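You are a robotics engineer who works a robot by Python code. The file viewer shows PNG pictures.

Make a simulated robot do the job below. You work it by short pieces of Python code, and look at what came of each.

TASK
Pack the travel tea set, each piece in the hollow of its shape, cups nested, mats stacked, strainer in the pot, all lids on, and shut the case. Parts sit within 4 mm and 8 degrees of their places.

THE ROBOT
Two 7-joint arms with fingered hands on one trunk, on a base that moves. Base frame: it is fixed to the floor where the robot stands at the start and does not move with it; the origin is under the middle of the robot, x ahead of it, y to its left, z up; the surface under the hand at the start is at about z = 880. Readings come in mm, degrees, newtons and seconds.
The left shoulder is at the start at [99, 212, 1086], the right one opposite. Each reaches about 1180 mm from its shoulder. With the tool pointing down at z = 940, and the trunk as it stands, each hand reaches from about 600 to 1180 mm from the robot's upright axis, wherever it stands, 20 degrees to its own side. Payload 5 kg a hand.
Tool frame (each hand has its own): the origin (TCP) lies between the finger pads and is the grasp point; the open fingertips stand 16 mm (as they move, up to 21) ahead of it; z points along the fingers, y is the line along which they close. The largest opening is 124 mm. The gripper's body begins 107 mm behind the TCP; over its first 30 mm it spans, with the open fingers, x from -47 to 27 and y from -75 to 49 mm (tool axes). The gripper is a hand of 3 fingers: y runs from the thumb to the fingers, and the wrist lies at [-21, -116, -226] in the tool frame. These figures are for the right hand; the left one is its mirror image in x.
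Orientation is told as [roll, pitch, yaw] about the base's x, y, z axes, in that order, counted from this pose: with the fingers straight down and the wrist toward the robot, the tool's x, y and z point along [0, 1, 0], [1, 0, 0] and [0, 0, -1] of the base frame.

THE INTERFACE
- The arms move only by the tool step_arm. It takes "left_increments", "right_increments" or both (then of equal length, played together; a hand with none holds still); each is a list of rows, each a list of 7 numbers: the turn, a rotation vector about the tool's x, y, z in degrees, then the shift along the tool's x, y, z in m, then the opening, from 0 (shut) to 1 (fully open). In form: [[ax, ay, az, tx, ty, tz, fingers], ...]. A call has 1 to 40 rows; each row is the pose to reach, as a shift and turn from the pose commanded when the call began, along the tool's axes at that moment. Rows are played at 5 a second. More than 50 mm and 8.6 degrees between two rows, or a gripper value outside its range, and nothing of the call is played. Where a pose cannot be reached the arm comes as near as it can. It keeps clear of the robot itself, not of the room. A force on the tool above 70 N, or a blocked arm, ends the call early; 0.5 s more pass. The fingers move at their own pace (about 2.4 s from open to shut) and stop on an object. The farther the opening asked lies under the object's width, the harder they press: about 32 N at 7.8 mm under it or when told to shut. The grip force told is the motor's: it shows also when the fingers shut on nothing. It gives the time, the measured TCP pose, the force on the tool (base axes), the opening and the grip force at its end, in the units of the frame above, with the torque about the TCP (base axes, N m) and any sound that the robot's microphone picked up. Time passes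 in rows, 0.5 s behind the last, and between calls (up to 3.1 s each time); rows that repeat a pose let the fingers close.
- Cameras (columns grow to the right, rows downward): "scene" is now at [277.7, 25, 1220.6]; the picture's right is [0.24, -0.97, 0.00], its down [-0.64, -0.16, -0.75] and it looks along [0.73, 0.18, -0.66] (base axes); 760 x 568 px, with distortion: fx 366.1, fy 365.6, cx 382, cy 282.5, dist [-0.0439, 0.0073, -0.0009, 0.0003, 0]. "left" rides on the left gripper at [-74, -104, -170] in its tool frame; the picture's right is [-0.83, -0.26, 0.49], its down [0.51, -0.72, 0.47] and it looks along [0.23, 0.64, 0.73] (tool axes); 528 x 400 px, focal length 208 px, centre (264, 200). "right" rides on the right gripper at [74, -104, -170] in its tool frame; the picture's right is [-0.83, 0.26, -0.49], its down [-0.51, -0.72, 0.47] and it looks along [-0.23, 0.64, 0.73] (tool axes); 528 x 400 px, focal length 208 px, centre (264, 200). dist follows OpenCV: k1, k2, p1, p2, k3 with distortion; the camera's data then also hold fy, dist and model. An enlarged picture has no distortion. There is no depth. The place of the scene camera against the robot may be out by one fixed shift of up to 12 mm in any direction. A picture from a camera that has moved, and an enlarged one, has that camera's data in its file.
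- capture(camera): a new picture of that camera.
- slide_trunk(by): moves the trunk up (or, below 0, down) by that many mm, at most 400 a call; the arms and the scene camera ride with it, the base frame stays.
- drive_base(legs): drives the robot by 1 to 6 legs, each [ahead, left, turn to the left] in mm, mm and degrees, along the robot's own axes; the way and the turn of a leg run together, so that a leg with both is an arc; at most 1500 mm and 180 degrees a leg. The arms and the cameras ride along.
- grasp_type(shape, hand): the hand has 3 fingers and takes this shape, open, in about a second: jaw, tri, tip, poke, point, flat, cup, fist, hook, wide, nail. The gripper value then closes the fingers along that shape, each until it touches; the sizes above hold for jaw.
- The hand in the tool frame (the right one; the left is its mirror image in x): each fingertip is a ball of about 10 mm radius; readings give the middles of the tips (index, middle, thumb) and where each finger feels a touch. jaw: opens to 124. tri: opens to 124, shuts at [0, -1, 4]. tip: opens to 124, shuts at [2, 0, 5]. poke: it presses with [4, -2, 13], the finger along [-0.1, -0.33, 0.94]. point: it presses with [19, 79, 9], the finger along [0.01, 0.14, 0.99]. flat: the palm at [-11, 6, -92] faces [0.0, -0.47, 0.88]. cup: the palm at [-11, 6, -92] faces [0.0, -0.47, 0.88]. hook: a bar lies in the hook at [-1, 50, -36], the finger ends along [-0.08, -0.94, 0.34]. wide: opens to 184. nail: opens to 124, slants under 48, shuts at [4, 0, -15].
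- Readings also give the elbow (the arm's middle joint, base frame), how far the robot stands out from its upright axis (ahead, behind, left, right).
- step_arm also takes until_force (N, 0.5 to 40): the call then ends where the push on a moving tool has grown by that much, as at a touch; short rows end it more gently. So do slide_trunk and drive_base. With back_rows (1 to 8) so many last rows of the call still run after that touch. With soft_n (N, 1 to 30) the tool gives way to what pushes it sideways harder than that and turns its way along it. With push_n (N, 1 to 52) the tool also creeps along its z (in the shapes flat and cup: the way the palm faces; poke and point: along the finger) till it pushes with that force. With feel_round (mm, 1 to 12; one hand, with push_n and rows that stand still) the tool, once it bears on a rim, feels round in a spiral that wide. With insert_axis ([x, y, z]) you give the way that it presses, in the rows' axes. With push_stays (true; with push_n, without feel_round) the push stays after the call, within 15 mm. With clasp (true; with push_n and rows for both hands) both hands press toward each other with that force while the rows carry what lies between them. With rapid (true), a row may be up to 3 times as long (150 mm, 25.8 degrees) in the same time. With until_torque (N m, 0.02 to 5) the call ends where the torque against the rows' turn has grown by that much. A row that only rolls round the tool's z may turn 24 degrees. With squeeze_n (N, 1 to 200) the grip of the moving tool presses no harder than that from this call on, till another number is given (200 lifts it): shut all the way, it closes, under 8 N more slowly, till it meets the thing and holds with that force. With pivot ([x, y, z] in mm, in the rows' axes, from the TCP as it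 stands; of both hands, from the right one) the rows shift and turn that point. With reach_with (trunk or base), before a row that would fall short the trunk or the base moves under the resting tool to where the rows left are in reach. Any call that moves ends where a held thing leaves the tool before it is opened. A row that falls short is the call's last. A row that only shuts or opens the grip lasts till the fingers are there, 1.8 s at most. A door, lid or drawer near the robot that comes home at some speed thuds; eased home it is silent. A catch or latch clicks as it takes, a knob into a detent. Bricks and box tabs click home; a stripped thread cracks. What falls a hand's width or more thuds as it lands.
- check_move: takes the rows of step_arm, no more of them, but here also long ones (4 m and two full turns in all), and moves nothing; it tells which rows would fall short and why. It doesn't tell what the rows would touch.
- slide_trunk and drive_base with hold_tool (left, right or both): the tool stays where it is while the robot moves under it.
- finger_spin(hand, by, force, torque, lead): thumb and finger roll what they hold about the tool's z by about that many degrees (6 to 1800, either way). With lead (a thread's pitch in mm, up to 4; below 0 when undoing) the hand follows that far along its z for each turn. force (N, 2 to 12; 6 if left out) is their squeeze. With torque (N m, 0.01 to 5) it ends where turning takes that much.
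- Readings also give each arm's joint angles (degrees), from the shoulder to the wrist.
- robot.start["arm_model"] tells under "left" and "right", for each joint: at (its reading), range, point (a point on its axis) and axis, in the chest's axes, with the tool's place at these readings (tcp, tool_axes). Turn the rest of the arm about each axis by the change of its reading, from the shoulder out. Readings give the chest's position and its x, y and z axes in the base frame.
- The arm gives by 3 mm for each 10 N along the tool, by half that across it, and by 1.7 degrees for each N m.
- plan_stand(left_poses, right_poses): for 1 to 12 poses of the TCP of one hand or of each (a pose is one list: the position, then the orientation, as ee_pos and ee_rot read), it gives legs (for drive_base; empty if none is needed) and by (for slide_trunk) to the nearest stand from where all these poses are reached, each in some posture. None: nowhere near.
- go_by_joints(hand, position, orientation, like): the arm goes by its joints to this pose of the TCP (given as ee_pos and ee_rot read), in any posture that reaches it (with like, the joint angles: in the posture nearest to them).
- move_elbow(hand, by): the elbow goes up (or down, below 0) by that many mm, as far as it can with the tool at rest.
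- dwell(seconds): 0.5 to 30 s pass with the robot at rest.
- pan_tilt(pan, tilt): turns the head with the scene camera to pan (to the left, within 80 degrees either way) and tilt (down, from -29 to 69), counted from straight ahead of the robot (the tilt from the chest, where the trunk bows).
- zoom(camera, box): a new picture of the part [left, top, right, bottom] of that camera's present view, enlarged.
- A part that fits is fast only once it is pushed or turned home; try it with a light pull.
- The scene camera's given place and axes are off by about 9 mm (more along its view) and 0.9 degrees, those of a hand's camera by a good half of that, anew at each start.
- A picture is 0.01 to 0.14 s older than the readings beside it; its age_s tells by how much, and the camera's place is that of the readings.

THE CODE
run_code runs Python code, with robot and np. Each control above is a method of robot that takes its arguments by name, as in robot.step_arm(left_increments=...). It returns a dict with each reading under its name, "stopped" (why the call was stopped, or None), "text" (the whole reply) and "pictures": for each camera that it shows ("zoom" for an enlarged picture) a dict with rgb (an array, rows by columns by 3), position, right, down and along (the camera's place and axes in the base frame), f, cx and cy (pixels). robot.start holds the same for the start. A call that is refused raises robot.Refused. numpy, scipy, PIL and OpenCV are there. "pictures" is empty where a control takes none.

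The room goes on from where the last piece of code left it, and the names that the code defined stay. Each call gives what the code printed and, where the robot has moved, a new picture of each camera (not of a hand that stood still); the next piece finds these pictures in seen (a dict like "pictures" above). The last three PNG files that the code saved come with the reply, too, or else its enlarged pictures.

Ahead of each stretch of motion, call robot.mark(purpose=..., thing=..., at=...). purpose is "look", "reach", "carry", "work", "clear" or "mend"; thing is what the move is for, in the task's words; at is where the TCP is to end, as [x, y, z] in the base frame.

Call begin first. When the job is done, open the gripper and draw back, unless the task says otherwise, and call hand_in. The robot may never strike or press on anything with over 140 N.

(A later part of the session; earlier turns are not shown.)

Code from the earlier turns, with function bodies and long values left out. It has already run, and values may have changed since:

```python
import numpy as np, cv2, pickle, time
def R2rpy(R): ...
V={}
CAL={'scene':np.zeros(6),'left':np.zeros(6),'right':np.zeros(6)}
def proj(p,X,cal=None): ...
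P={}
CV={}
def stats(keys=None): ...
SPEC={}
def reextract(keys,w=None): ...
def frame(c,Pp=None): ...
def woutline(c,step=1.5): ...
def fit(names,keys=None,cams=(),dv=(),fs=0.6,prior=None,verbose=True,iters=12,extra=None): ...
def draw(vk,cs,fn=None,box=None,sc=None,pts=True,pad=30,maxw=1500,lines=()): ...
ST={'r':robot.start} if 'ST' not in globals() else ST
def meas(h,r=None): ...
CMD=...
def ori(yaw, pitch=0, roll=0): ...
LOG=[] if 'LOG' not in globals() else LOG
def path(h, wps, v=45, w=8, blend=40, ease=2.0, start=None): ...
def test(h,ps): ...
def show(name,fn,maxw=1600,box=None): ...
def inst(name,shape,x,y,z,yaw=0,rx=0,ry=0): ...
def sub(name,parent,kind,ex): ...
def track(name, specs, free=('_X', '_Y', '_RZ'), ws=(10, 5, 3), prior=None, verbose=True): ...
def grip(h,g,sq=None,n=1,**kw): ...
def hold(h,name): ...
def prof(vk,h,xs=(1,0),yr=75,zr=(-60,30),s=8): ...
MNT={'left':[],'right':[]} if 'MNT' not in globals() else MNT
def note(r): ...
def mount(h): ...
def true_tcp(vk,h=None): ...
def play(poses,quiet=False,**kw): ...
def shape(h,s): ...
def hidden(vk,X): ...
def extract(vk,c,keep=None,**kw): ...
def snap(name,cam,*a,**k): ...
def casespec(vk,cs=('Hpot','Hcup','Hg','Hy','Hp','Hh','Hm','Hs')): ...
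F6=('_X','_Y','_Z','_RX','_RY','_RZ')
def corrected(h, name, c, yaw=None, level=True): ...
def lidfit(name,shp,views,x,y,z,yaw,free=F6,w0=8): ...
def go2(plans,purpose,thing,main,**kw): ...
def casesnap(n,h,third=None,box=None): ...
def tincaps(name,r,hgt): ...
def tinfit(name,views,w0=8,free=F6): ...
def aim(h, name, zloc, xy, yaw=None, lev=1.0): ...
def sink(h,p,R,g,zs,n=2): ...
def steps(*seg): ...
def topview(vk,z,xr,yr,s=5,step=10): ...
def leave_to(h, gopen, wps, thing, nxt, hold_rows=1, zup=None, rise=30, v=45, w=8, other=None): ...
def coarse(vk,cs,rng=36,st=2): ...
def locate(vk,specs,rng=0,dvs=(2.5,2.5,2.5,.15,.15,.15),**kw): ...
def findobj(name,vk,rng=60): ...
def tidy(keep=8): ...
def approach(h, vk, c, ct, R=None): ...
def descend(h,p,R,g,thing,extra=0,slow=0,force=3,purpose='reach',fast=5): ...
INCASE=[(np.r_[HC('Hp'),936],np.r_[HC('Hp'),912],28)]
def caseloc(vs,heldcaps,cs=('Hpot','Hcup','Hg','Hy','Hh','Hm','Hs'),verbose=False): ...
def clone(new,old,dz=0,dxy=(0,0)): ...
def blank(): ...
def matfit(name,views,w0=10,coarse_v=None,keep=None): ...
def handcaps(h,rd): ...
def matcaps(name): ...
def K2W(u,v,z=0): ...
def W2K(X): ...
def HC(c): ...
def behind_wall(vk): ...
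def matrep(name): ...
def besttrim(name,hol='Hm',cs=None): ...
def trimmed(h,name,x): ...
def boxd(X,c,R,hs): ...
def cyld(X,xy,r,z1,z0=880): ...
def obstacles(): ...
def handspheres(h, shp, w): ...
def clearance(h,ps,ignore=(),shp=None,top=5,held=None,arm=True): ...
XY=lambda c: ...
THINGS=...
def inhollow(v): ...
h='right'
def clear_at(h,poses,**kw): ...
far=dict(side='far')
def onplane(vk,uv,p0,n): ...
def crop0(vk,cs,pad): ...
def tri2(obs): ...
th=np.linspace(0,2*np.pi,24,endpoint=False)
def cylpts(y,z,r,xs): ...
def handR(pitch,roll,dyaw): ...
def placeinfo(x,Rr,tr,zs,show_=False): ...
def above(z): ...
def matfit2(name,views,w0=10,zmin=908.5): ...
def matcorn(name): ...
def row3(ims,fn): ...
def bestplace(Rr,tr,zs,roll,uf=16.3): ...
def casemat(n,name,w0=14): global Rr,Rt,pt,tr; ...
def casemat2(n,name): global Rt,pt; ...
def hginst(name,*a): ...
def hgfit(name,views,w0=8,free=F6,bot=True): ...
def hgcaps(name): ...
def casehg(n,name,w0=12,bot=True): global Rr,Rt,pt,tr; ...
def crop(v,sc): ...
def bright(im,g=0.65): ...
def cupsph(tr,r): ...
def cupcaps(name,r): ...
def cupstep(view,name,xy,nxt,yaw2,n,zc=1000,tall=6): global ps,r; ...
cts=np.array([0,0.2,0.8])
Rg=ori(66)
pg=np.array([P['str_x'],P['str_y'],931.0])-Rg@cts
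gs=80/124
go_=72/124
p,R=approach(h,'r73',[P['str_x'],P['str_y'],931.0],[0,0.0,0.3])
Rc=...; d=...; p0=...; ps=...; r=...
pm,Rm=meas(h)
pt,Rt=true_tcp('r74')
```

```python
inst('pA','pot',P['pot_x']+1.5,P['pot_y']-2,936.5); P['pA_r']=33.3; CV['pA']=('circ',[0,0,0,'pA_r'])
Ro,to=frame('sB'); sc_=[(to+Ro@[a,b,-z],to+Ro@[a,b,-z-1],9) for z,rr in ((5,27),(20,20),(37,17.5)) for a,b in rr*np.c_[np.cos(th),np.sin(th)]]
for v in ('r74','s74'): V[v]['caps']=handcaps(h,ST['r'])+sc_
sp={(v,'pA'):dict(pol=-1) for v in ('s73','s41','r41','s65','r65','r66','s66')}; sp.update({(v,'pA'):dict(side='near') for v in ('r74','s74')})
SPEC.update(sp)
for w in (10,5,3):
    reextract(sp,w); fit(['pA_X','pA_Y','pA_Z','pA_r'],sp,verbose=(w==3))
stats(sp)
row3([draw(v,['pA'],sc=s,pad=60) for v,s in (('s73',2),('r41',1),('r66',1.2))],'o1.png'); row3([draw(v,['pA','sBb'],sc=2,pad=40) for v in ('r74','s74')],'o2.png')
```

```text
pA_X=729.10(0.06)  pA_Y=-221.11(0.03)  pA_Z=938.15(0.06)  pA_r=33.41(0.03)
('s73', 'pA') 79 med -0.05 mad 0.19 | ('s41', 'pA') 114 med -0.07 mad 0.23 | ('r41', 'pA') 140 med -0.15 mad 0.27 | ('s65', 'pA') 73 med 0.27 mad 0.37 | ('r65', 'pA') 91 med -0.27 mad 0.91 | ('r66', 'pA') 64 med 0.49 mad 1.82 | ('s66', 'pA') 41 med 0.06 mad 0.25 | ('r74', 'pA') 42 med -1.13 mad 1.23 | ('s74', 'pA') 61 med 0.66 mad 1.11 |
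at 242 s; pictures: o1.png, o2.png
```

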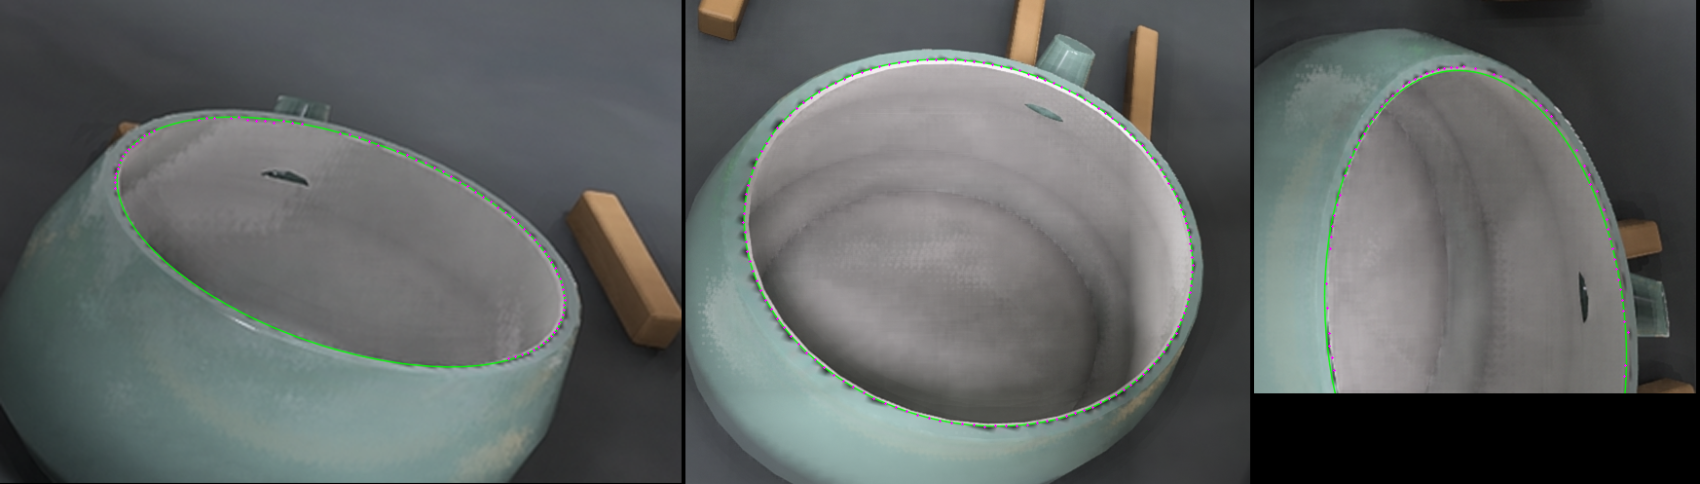

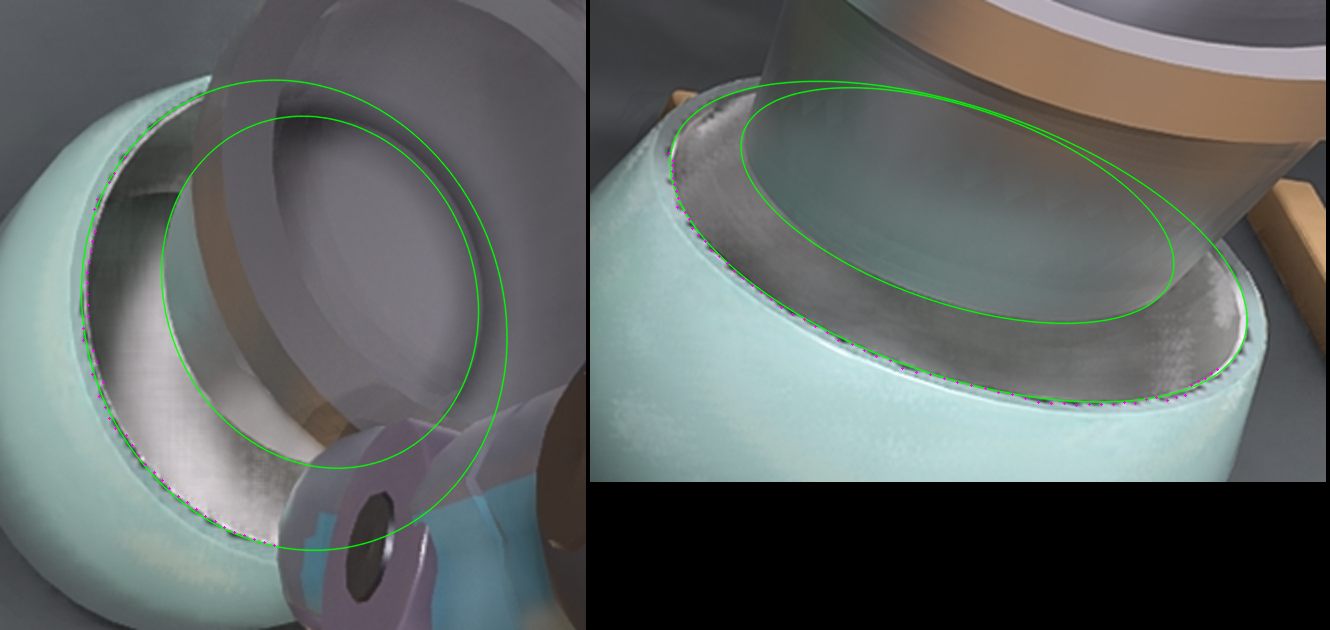

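```python
P['pot_x'],P['pot_y'],P['pot_z'],P['poti_r']=P['pA_X'],P['pA_Y'],P['pA_Z'],P['pA_r']
p0,Rc,g=CMD[h]; p=p0+[P['pot_x']-P['sB_X'],P['pot_y']-P['sB_Y'],947.15-P['sB_Z']]
r=descend(h,p,Rc,0,'strainer',extra=2.5,slow=1.6,force=2.5,purpose='carry',fast=5.5)
snap('r75','right',[20,20,400,400],4); snap('s75','scene',[440,150,740,340],5)
locate('s75',{'plid':{},'ytin':far,'gtin':far},dvs=(1,1,1,.05,.05,.05),verbose=False)
locate('r75',{'plid':{},'gtin':far,'slid':far,'rl1':far},rng=16,verbose=False)
def strinst(n,*a):
    inst(n,'str',*a); sub(n+'i',n,'circ',[0,0,0,29.05]); sub(n+'f',n,'circ',[0,0,-9,35.5])
strinst('sC',P['pot_x'],P['pot_y'],947.2)
track('sC',{(v,c):{} for v in ('r75','s75') for c in ('sC','sCi')},free=F6[:5],ws=(8,4,3))
row3([draw(v,['sC','sCi','sCf'],sc=2,pad=80,pts=False) for v in ('r75','s75')],'m75.png')
```

```text
t=245.8 stop=stopped in row 15 (right hand): the force on the tool changed by as much as was asked; the commanded pose now lies on the row's line, as far along as the tool got | right pos [ 728.3 -221.1  948.8] rot [ 0.2  0.2 65.9] F [0.8 0.6 1.3] T [ 0.01  0.01 -0.02] w 62.2 gf 8.4
    right_fingertips: [[12.6, 41.1, 4.7], [-12.7, 40.9, 4.1], [-0.1, -43.2, 4.6]]
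    right_touch: [[8.9, 32.7, 5.2], [-10.8, 33.1, 4.6], [-0.5, -33.8, 3.5]]
    right joints allow a turn about the tool's z of: [200.0, -150.0]
    stopped in row 15 (right hand): the force on the tool changed by as much as was asked; the commanded pose now lies on the row's line, as far along as the tool got
    off cmd [0.82 0.34 0.  ] [-0.1   0.26 -0.1 ]
sC [ 728.23 -221.11  946.96   -0.04    0.03    0.  ] sd {'_X': 0.07, '_Y': 0.05, '_Z': 0.06, '_RX': 0.12, '_RY': 0.11} ('r75', 'sC') 43 med -0.43 mad 0.51 | ('r75', 'sCi') 55 med 0.36 mad 0.37 | ('s75', 'sC') 116 med 0.14 mad 0.51 | ('s75', 'sCi') 121 med -0.01 mad 0.74 |
at 246 s; pictures: scene, right, m75.png
```

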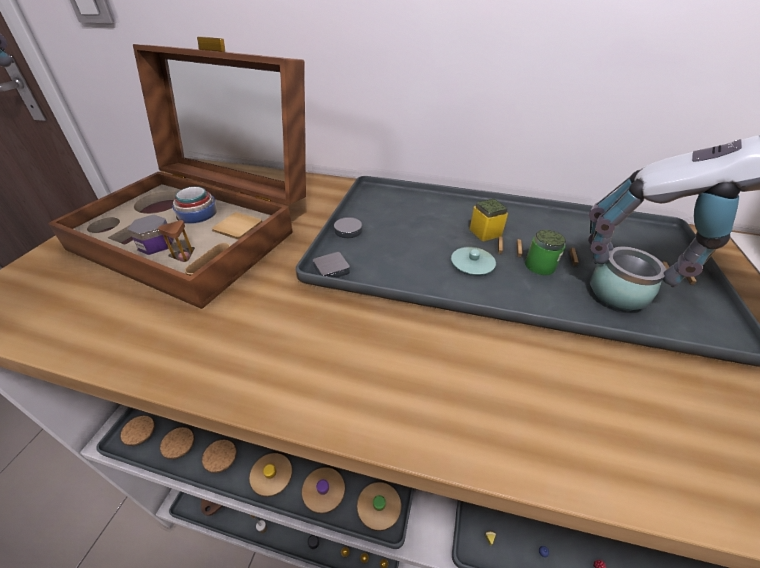

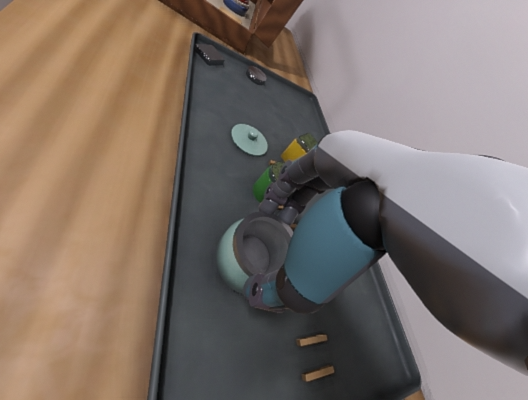

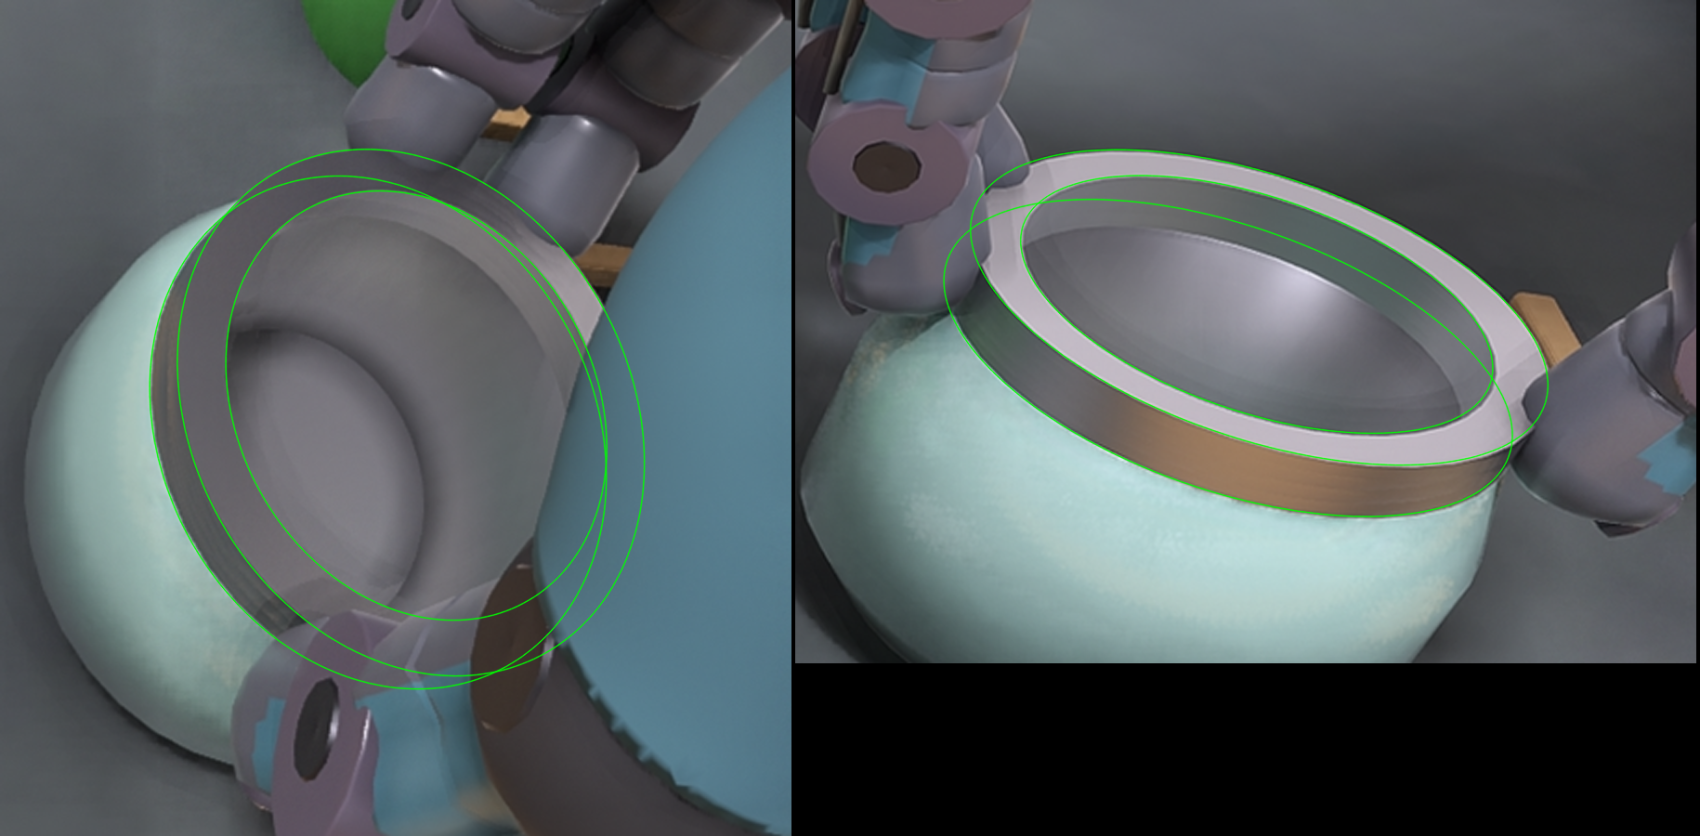

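```python
THINGS['pot']=(np.array([P['pot_x'],P['pot_y']]),44,947)
print('CAL left',CAL['left'],len(MNT['left']),CMD['left'][0],R2rpy(CMD['left'][1]))
print({k:round(P[k],2) for k in P if k.split('_')[0] in('slid','rlid','ytin','gtin')})
hl='left'
Rg=ori(P['slid_yaw']-90); gsl=(43.4+8)/124
pg=np.array([P['slid_x'],P['slid_y'],902.6])+Rg[:,1]*1.5
psl=path(hl,[(np.array([635,300,1040]),ori(-42),gsl,90),(np.r_[pg[:2]+[-3,6],965],Rg,gsl,20),(pg+[0,0,22],Rg,gsl)],v=42,ease=3)
p0,Rc,g0=CMD[h]; go_=80/124
psr=[(p0,Rc,go_)]+[(p0+[0,0,z],Rc,go_) for z in (5,15)]
psr+=path(h,[(p0+[-3,-6,70],Rc,go_,35),(np.array([640,-480,1070]),ori(55),go_)],v=40,w=8,ease=2,start=psr[-1])
clearance(hl,psl,shp='tip',ignore=('table',)); clear_at(h,psr[3:],ignore=('table',)); clear_at(hl,[psl[-1],(pg,Rg,gsl)],shp='tip',ignore=('table','slid'))
test(hl,psl); test(h,psr)
```

```text
CAL left [ 0.67 -0.59 -0.13 -0.21 -0.32  0.24] 1 [ 620.  660. 1150.] [  0.   0. -20.]
{'rlid_x': 787.49, 'rlid_y': 196.78, 'rlid_r': 23.63, 'gtin_x': 772.53, 'gtin_y': -118.73, 'gtin_r': 21.19, 'ytin_x': 844.37, 'ytin_y': -32.92, 'ytin_a': 19.2, 'ytin_yaw': 37.77, 'ytin_rc': 4.01, 'slid_x': 680.25, 'slid_y': 187.91, 'slid_a': 21.68, 'slid_yaw': 41.47, 'slid_rc': 4.3}
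clear: rimF 10 r17 (0, -41, 14) | rimL 12 r17 (0, -41, 14) | slid 14 r17 (0, 36, 5) | rlid 59 r17 (6, 45, -11) | wallR 70 r13 (0, -41, 14)
clear: pot 12 r1 (9, 53, 14) | gtin 41 r1 (9, 50, 5) | rimF 80 r1 (0, -55, 14) | rimR 120 r5 (0, -55, 14) | ytin 132 r1 (-16, 59, -7)
clear: rimF 1 r2 (0, -36, 3) | rimL 5 r2 (0, -36, 3) | rlid 50 r2 (6, 45, -11) | wallR 73 r2 (8, -46, -21) | hg 77 r2 arm
17 rows: every row is in reach
13 rows: every row is in reach
at 246 s; pictures: scene
```

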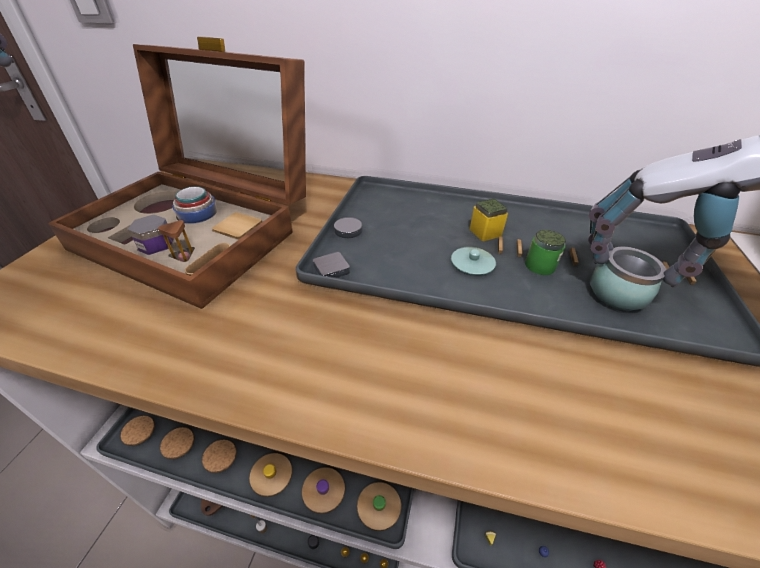

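```python
psr=[(p0,Rc,go_)]+[(p0+[0,0,z],Rc,go_) for z in (5,15)]
psr+=path(h,[(p0+[-3,-6,70],Rc,go_,35),(np.array([625,-440,1060]),ori(35),go_)],v=36,w=6,ease=2,start=psr[-1])
robot.mark(purpose='reach',thing='square tin lid',at=[float(a) for a in pg])
shape(hl,'tip')
r=go2({hl:psl,h:psr},'reach','square tin lid',hl)
snap('l76','left',[130,20,510,400],4); snap('s76','scene',[250,150,520,310],5)
show('l76','o1.png',1200); show('s76','o2.png',1200)
```

```text
t=246.8 stop=None | left pos [ 619.5  659.8 1149.7] rot [  0.1   0.  -19.9] F [ 0.5 -0.3  0.5] T [-0.02 -0.03  0.02] w 116.0 gf 0.1
    left_fingertips: [[-1.6, 71.3, 2.5], [12.5, -4.0, -54.8], [-0.4, -71.5, 2.4]]
    right_touch: [[8.8, 33.4, 5.3], [-10.7, 33.7, 5.2], [-1.3, -33.8, 4.6]]
17 rows: ['every row is in reach']
t=250.9 stop=None | left pos [681.3 185.5 925.4] rot [  0.3  -0.2 -48.6] F [-0.3 -0.7  0. ] T [0.01 0.   0.01] w 52.5 gf 0.0
    left_fingertips: [[-0.6, 34.9, 4.8], [13.5, -4.2, -55.3], [-0.4, -37.4, 3.9]]
    left joints allow a turn about the tool's z of: [180.0, -170.0]
    right joints allow a turn about the tool's z of: [110.0, -120.0]
    off cmd [ 0.05 -1.29  0.8 ] [ 0.05 -0.36 -0.07]
t=250.9 stop=None | right pos [ 626.  -439.4 1060.3] rot [ 0.   0.1 35. ] F [ 0.1 -0.5 -0.4] T [-0.02 -0.02  0.02] w 82.8 gf 0.1
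    right_fingertips: [[12.8, 49.8, 5.0], [-11.9, 49.3, 4.7], [0.8, -51.6, 3.5]]
    left joints allow a turn about the tool's z of: [180.0, -170.0]
    right joints allow a turn about the tool's z of: [110.0, -120.0]
    off cmd [1.  0.6 0.3] [-0.06  0.08  0.  ]
o1.png scale 0.7894736842105263
o2.png scale 0.8797653958944281
at 251 s; pictures: scene, right, left, o1.png, o2.png
```

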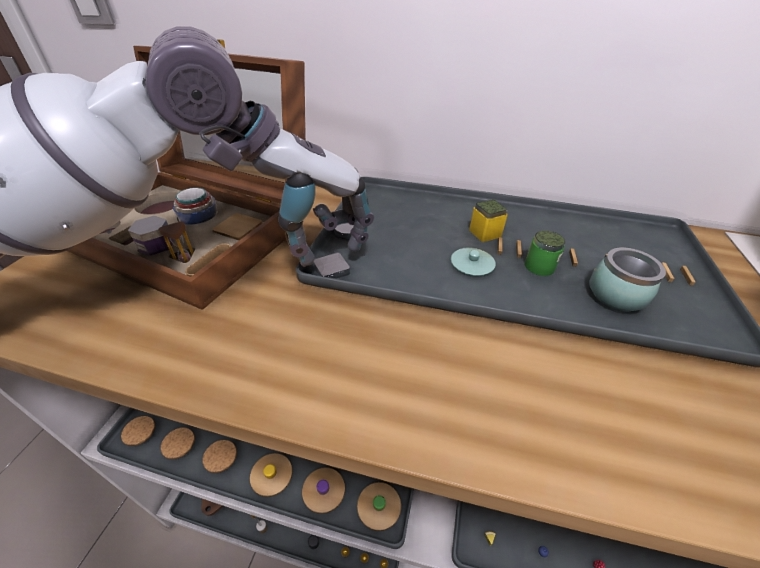

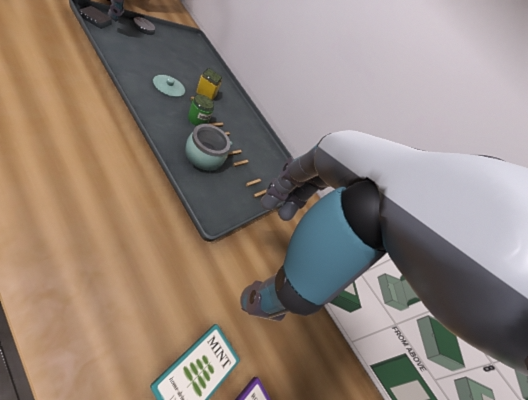

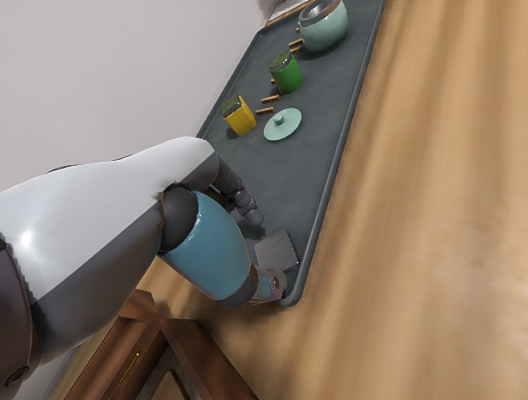

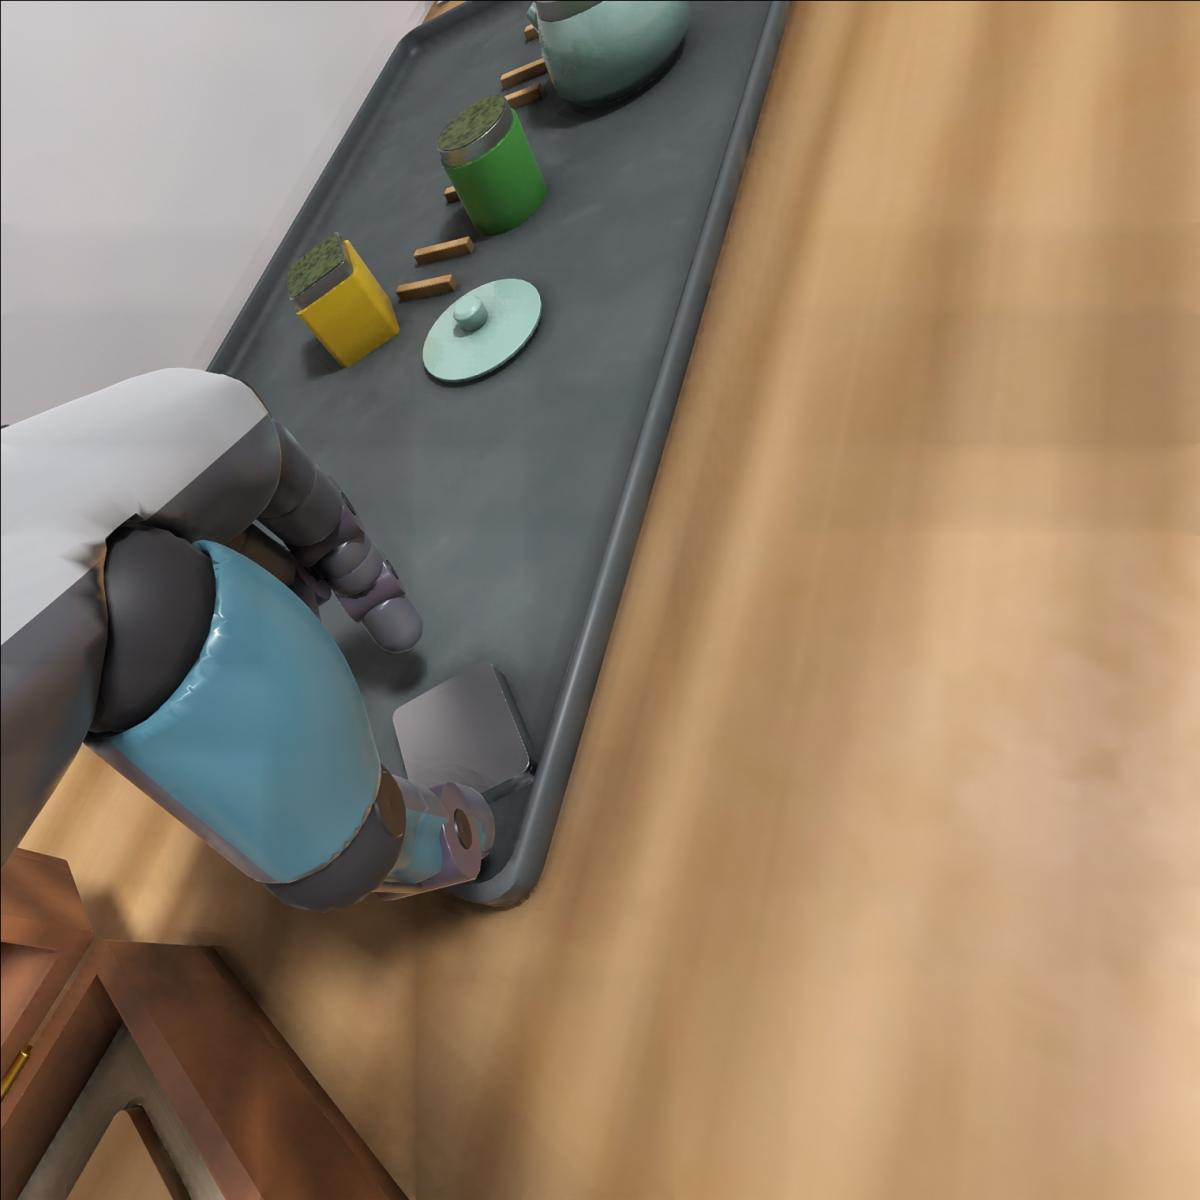

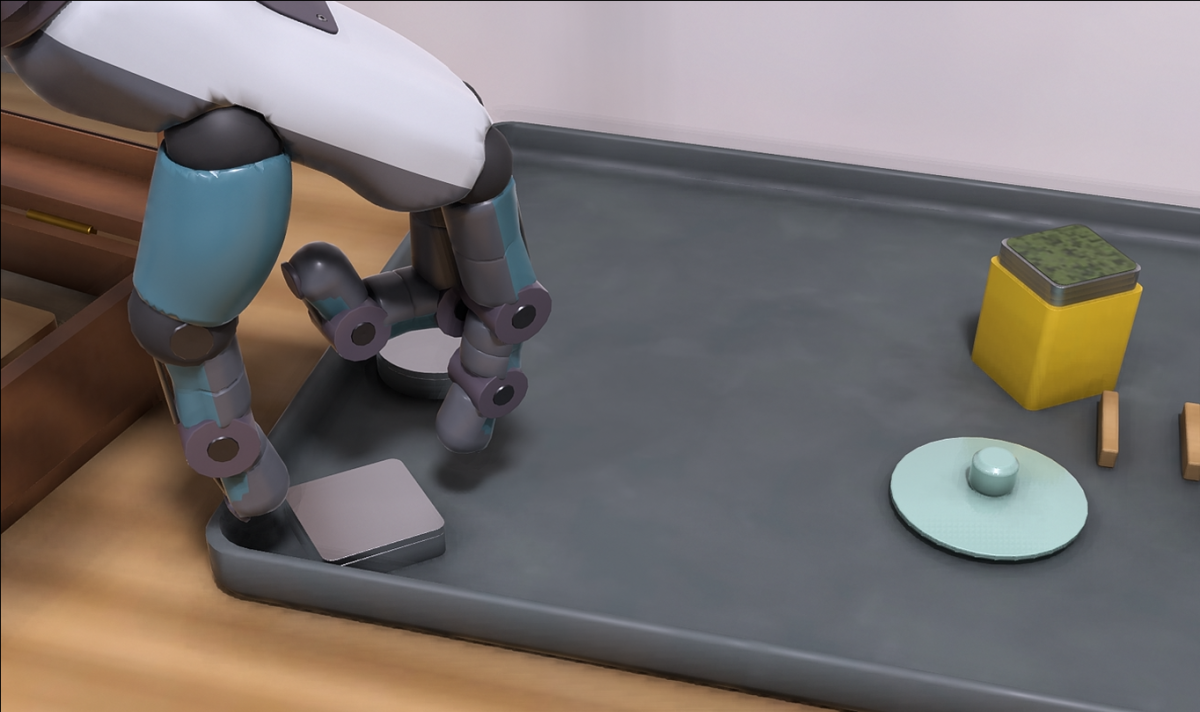

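```python
locate('s76',{'slid':far,'plid':{},'ytin':far},dvs=(1,1,1,.05,.05,.05))
locate('l76',{'slid':{},'plid':{},'ytin':far,'gtin':far},rng=20,dvs=(2.5,2.5,2.5,.3,.3,.3))
pt,Rt=true_tcp('l76'); print('true',pt,R2rpy(Rt),'cmd',CMD[hl][0],R2rpy(CMD[hl][1]))
sl_=V['l76']['rgb'].shape[1]/1200; ss=V['s76']['rgb'].shape[1]/1200
X=tri2([('l76',np.array([462,828])*sl_),('s76',np.array([222,449])*ss)]); print('left tk',Rt.T@(X-pt))
X=tri2([('l76',np.array([395,624])*sl_),('s76',np.array([464,427])*ss)]); print('left index ball',Rt.T@(X-pt))
# right hand, same opening
ptr,Rtr=true_tcp('r64'); locate('s64',{'gtin':far,'ytin':far,'grey':far,'teali':dict(pol=-1)},dvs=(1,1,1,.05,.05,.05),verbose=False)
o=crop0('r64',['tA','grey'],150); a=np.concatenate([proj(V['r64'],woutline(c,1.0)[0]) for c in ('tA','grey')]); print(o,a.max(0)+150)
H_,W_=V['r64']['rgb'].shape[:2]; hh=min(H_,a[:,1].max()+150)-o[1]; sc=1100/hh
X=tri2([('r64',o+np.array([405,968])/sc),('s64',np.array([824,305])*V['s64']['rgb'].shape[1]/1100)]); print('right tk',Rtr.T@(X-ptr))
row3([draw(v,['slid'],sc=2.5,pad=90) for v in ('l76','s76')],'m76.png')
```

```text
dv s76 [-0.01  0.07  0.11  0.   -0.   -0.01] ('s76', 'slid') 53 med 0.00 mad 0.05 | ('s76', 'plid') 142 med -0.00 mad 0.10 | ('s76', 'ytin') 49 med -0.27 mad 0.67 | 
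dv l76 [-1.37 -2.26 -0.69 -0.06 -0.1   0.05] ('l76', 'slid') 60 med -0.00 mad 0.09 | ('l76', 'plid') 142 med 0.15 mad 0.21 | ('l76', 'ytin') 46 med -0.40 mad 0.74 | ('l76', 'gtin') 39 med 0.05 mad 0.42 | 
true [682.05 186.03 925.27] [  0.21  -0.24 -48.47] cmd [681.25 186.79 924.6 ] [  0.     0.   -48.53]
left tk [-12.11 -48.74 -20.25]
left index ball [-0.22 35.63  5.59]
[654 367] [1176.48 1154.82]
right tk [ 12.43 -49.66 -20.26]
at 251 s; pictures: m76.png
```

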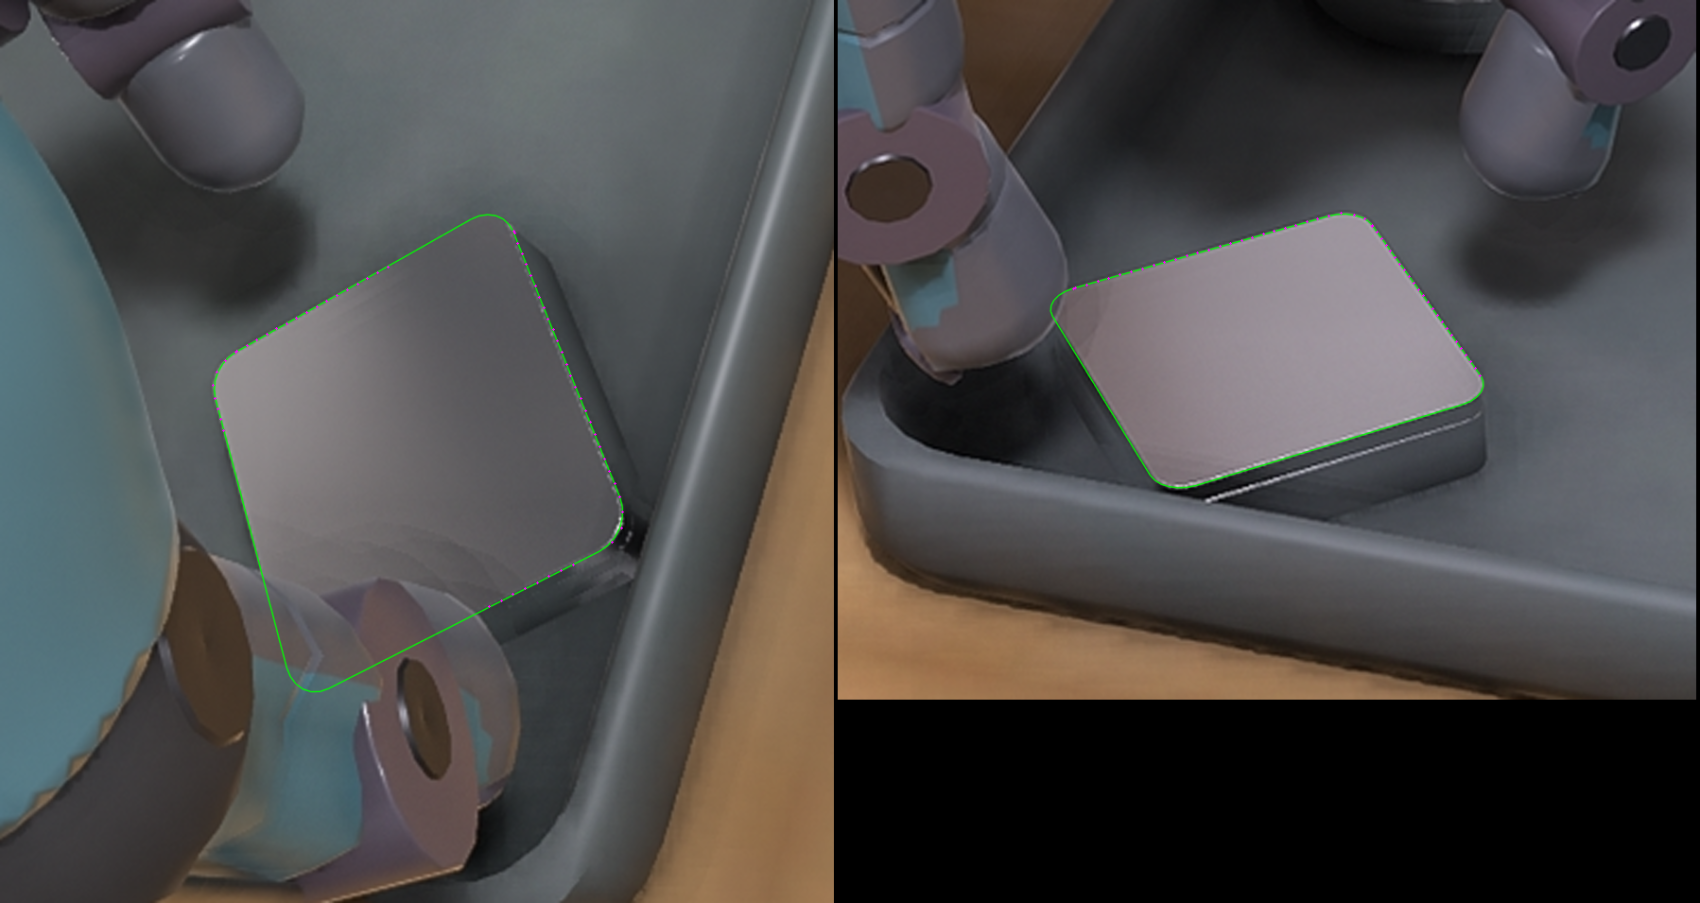

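```python
for d in LOG:
    if d['time']<56:
        print('%.1f'%d['time'],d['right_shape'],d['right_ee_pos'],d['right_ee_rot'],'F',d['right_ft_force'],'w',d['right_gripper_width'],'gf',d['right_grasp_force'],d.get('right_touch'),str(d['stopped'])[:24],[v for k,v in d.items() if 'sound' in k])
```

```text
2.7 jaw [851.4, -251.0, 939.9] [-0.1, 0.0, 57.8] F [-0.4, 0.4, -0.3] w 59.8 gf 0.0 None None []
4.6 jaw [848.6, -251.6, 914.0] [0.0, -0.2, 57.2] F [0.8, -0.7, 1.2] w 59.8 gf 0.0 [None, [-9.5, 38.5, 16.6], None] stopped in row 7 (right  []
9.0 jaw [880.8, -247.4, 902.5] [0.2, 0.3, 65.4] F [-0.4, 0.7, 1.6] w 58.3 gf 0.0 [[15.0, 40.3, 16.5], None, None] stopped in row 19 (right []
10.3 jaw [880.9, -247.4, 902.6] [0.2, 0.5, 65.4] F [0.3, -0.2, 0.8] w 40.4 gf 15.7 [[8.8, 22.2, 6.0], [-11.8, 21.9, 4.6], [0.1, -24.1, 4.8]] None []
12.0 jaw [849.8, -215.5, 983.6] [-0.1, 0.4, 64.5] F [-0.1, 0.8, -0.4] w 29.4 gf 0.1 None stopped in row 7 (right  []
12.9 nail [850.5, -217.3, 984.3] [-0.2, 0.4, 64.5] F [-0.9, 0.1, 0.1] w 114.6 gf 0.1 None None []
15.1 nail [866.3, -227.0, 937.1] [-0.3, 0.1, 79.7] F [0.0, 1.5, -0.4] w 46.6 gf 0.1 None None []
16.4 nail [865.0, -225.8, 953.6] [-0.2, 0.1, 79.7] F [-0.8, -0.2, 0.4] w 70.6 gf 0.1 None None []
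17.3 tip [865.0, -225.7, 953.5] [-0.2, 0.1, 79.7] F [0.2, -1.3, -0.9] w 119.2 gf 0.0 None None []
19.4 tip [865.8, -225.7, 926.7] [-0.2, 0.1, 79.7] F [0.4, 0.0, 0.0] w 55.0 gf 0.1 None None []
22.8 tip [863.2, -225.8, 904.1] [0.0, -1.4, 79.8] F [0.4, -0.2, 2.5] w 55.3 gf 0.0 [None, None, [4.6, -43.6, 16.1]] stopped in row 14 (right []
24.7 tip [863.1, -225.7, 902.6] [0.1, -0.6, 79.6] F [0.4, 1.1, 1.3] w 40.6 gf 5.4 [[2.0, 24.6, 7.9], None, [1.1, -25.6, 6.0]] None []
25.7 tip [863.5, -227.0, 912.6] [0.0, -0.5, 79.6] F [0.4, 0.6, 0.4] w 40.7 gf 4.8 [[1.1, 21.7, 4.4], None, [-0.6, -23.7, 4.3]] None []
28.7 tip [671.5, -38.9, 959.2] [0.1, -0.6, 58.7] F [0.0, -0.2, -0.3] w 40.7 gf 4.8 [[1.6, 22.4, 4.3], None, [0.0, -24.7, 4.3]] None []
32.1 tip [670.4, -39.2, 945.9] [0.1, -0.6, 58.7] F [0.5, -0.7, 0.5] w 40.6 gf 5.5 [[0.7, 21.8, 4.9], None, [0.1, -24.2, 4.1]] stopped in row 15 (right []
34.6 tip [671.9, -38.2, 943.6] [-0.1, -0.7, 58.8] F [1.4, 0.4, 12.7] w 38.7 gf 21.8 [[0.4, 22.2, 4.8], None, [0.4, -23.8, 3.7]] None []
37.3 tip [672.8, -38.3, 927.8] [-0.1, -0.1, 59.2] F [-0.2, -0.2, -0.2] w 38.7 gf 13.4 [[0.7, 23.0, 4.4], None, [0.1, -21.4, 3.0]] None []
38.9 tip [672.8, -38.3, 927.7] [-0.1, -0.1, 59.2] F [1.4, 1.2, 0.7] w 39.4 gf 13.9 [[1.1, 22.3, 4.3], None, [0.3, -22.2, 2.9]] None []
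40.6 tip [672.8, -38.3, 927.7] [-0.1, -0.1, 59.2] F [0.4, 0.5, -0.1] w 39.4 gf 14.2 [[0.6, 21.3, 5.8], None, [-1.4, -22.7, 2.8]] None []
44.6 tip [642.0, 458.9, 955.0] [-0.2, 0.0, 48.3] F [0.0, 0.1, 0.0] w 39.4 gf 14.5 [[1.3, 21.1, 5.3], None, [1.2, -23.8, 4.0]] None []
48.5 tip [644.1, 458.6, 930.3] [0.0, -0.6, 48.4] F [0.1, 0.1, 0.9] w 39.2 gf 13.8 [[1.3, 22.4, 4.4], None, [0.1, -22.4, 4.0]] stopped in row 17 (right []
50.0 tip [644.2, 458.6, 930.0] [0.0, -0.6, 48.4] F [0.1, -0.3, -0.4] w 53.0 gf 0.0 None None []
55.3 tip [932.0, -337.1, 934.5] [0.0, -0.1, -38.2] F [0.2, -0.2, -0.4] w 35.2 gf 0.0 None None []
at 251 s; pictures: none, as the robot has not moved
```

```python
h='left'
cl=np.array([P['slid_x'],P['slid_y'],897.9])
p,R=approach(h,'l76',cl,[-0.7,-2.8,4.7],ori(P['slid_yaw']-90,0.5))
r=descend(h,p,R,gsl,'square tin lid',extra=2.4,slow=2.4,force=2.3)
snap('l77','left',[180,60,420,330],4)
locate('l77',{'slid':{},'plid':{},'ytin':far},rng=16,verbose=False); pt,Rt=true_tcp('l77'); print('true',pt,'lid in tool',Rt.T@(cl-pt))
if pt[2]<903.8:
    p0,Rc,g=CMD[h]
    r=play({h:[(p0-Rc[:,1]*0.8,Rc,0)]*3},squeeze_n=5)
    if r['left_grasp_force']<3: r=play({h:[tuple(CMD[h])]})
    if r['left_grasp_force']>3.5 and r['left_gripper_width']>33:
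        p0,Rc,g=CMD[h]; robot.mark(purpose='carry',thing='square tin lid',at=[P['ytin_x'],P['ytin_y'],946.0])
        r=play({h:[(p0+[0,0,z],Rc,0) for z in (1.5,4,8,13)]})
snap('l78','left',[180,60,420,330],4); snap('s78','scene',[280,190,520,310],5)
row3([V['l78']['rgb'],V['s78']['rgb']],'m78.png')
```

```text
t=253.1 stop=stopped in row 8 (left hand): the force on the tool changed by as much as was asked; the commanded pose now lies on the row's line, as far along as the tool got | left pos [682.9 186.7 902. ] rot [  0.3  -0.1 -48.6] F [0.8 0.5 1.2] T [ 0.01  0.01 -0.04] w 51.7 gf 0.0
    left_fingertips: [[-0.6, 34.9, 4.8], [13.5, -4.2, -55.3], [1.2, -36.1, 3.8]]
    left_touch: [-, -, [-7.2, -45.0, 1.5]]
    left joints allow a turn about the tool's z of: [180.0, -150.0]
    stopped in row 8 (left hand): the force on the tool changed by as much as was asked; the commanded pose now lies on the row's line, as far along as the tool got
    off cmd [ 1.1  -0.37  0.  ] [ 0.45 -0.28 -0.01]
true [682.93 186.77 902.86] lid in tool [-1.27 -2.64  4.95]
t=254.2 stop=None | left pos [682.1 187.9 903.5] rot [  0.3  -0.2 -48.6] F [ 0.5  0.8 -0.1] T [ 0.01 -0.01  0.01] w 40.1 gf 4.9
    left_mean force: [-0.09, -0.42, 0.98]
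    left_fingertips: [[-1.3, 29.3, 5.0], [13.0, -5.4, -58.5], [-0.2, -31.0, 2.2]]
    left_touch: [[-0.9, 21.6, 5.6], -, [-0.4, -21.9, 4.8]]
    right_mean force: [-0.04, -0.13, -0.31]
    left joints allow a turn about the tool's z of: [180.0, -150.0]
    off cmd [0.83 0.23 1.5 ] [ 0.38 -0.34 -0.01]
t=255.4 stop=None | left pos [682.1 188.7 915.3] rot [  0.3  -0.2 -48.6] F [ 0.5  1.  -0.3] T [ 0.01  0.02 -0.03] w 39.9 gf 5.0
    left_fingertips: [[-1.3, 29.3, 5.0], [13.1, -4.1, -68.0], [-1.0, -30.4, 3.9]]
    left_touch: [[-0.6, 21.7, 5.1], -, [-0.1, -22.1, 5.0]]
    left joints allow a turn about the tool's z of: [180.0, -170.0]
    off cmd [0.83 1.03 0.3 ] [ 0.38 -0.34 -0.01]
at 255 s; pictures: scene, left, m78.png
```

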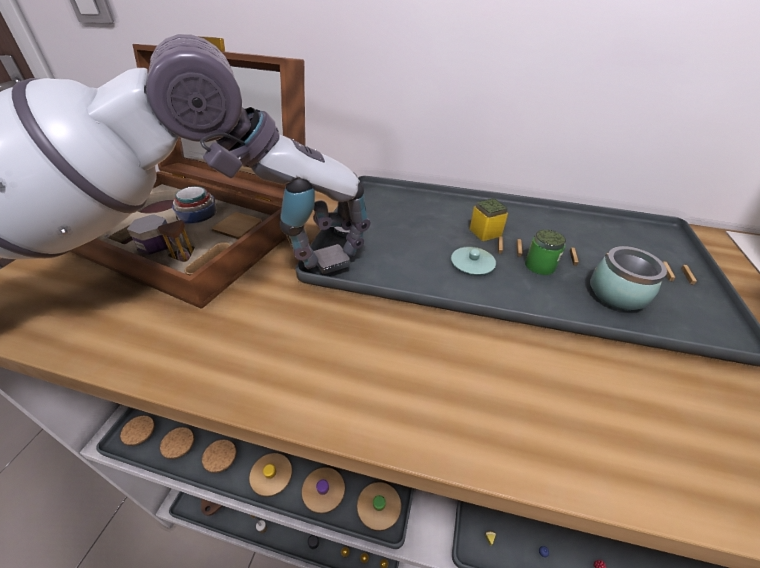

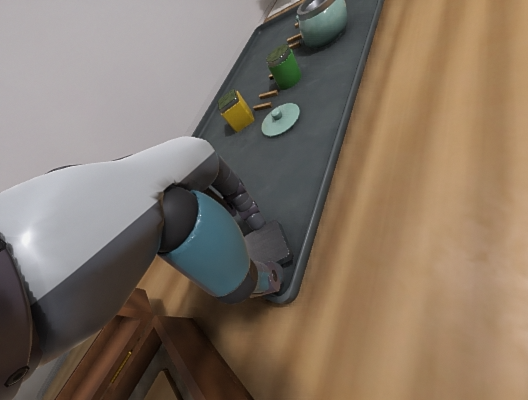

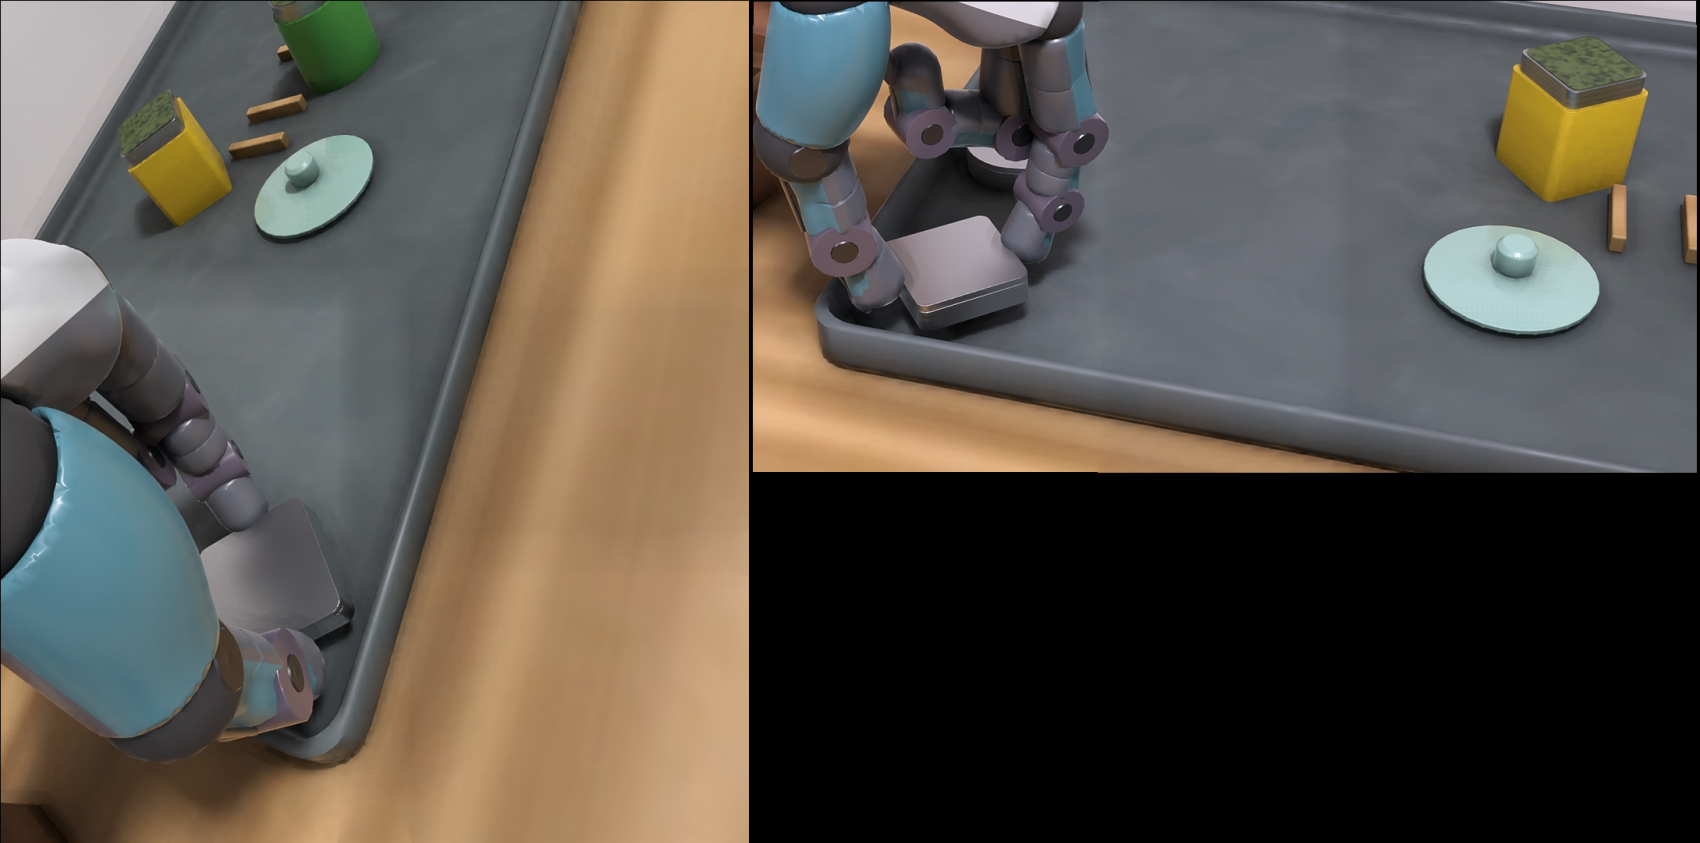

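```python
locate('s78',{'plid':{},'ytin':far},dvs=(1,1,1,.05,.05,.05),verbose=False)
locate('l78',{'plid':{},'ytin':far},rng=16,dvs=(2,2,2,.1,.1,.1),verbose=False)
pt,Rt=true_tcp('l78'); lidfit('qA','slid',['l78','s78'],*(pt+Rt@[-0.8,-0.3,4.3]),P['slid_yaw'])
print('in tool',Rt.T@(frame('qA')[1]-pt))
inst('yT','ytin',P['ytin_x'],P['ytin_y'],937.8,P['ytin_yaw']); P['yb_a']=21.0; P['yb_rc']=4.0; P['yT_sh']=8.0
sub('yTs','yT','p4',[0,0,'-yT_sh','yb_a',0,'yb_rc']); sub('yTb','yT','p4',[0,0,'886.1-yT_Z','yb_a',0,'yb_rc'])
vs=['r33','s33','s76','r67','r68','s73','s70']
sp={}
for v in vs: sp[(v,'yT')]=dict(side='far',pol=0); sp[(v,'yTs')]=dict(side='near'); sp[(v,'yTb')]=dict(side='near')
SPEC.update(sp)
for w in (4,3,2): reextract(sp,w); fit(['yT_X','yT_Y','yT_RZ','yT_sh','yb_a','yb_rc'],{k:a for k,a in sp.items() if k[1]!='yT'},verbose=(w==2))
stats(sp)
row3([draw(v,['yT','yTs','yTb'],sc=s,pad=20) for v,s in (('r33',2),('s33',3),('r68',3))],'o1.png')
```

```text
qA [680.12 187.63 911.46  -0.17  -0.53  41.73] sd {'_X': 0.09, '_Y': 0.05, '_Z': 0.1, '_RX': 0.23, '_RY': 0.19, '_RZ': 0.19} ('l78', 'qA') 58 med 0.15 mad 0.22 | ('s78', 'qA') 84 med -0.05 mad 0.10 | ('l78', 'qAb') 18 med 0.06 mad 0.14 | ('s78', 'qAb') 42 med -0.20 mad 0.20 | 
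in tool [-1.25 -0.75  4.79]
yT_X=844.39(0.03)  yT_Y=-32.94(0.03)  yT_RZ=37.21(0.10)  yT_sh=8.08(0.05)  yb_a=20.91(0.03)  yb_rc=4.11(0.21)
('r33', 'yT') 24 med -0.98 mad 0.98 | ('r33', 'yTs') 52 med 0.02 mad 0.18 | ('r33', 'yTb') 51 med 0.32 mad 0.32 | ('s33', 'yT') 49 med 0.30 mad 0.46 | ('s33', 'yTs') 38 med 0.07 mad 0.14 | ('s33', 'yTb') 52 med -0.10 mad 0.10 | ('s76', 'yT') 49 med 0.01 mad 0.61 | ('s76', 'yTs') 32 med 0.32 mad 0.32 | ('s76', 'yTb') 51 med -0.01 mad 0.06 | ('r67', 'yT') 45 med 0.51 mad 0.56 | ('r67', 'yTs') 51 med -0.65 mad 0.69 | ('r67', 'yTb') 53 med -0.01 mad 0.30 | ('r68', 'yT') 48 med 0.55 mad 0.71 | ('r68', 'yTs') 48 med -0.70 mad 0.73 | ('r68', 'yTb') 52 med -0.02 mad 0.30 | ('s73', 'yT') 49 med -0.26 mad 0.32 | ('s73', 'yTs') 52 med -0.65 mad 0.65 | ('s73', 'yTb') 53 med -0.20 mad 0.20 | ('s70', 'yT') 48 med -0.08 mad 0.28 | ('s70', 'yTs') 35 med 0.04 mad 0.15 | ('s70', 'yTb') 52 med -0.17 mad 0.17 |
at 255 s; pictures: o1.png
```

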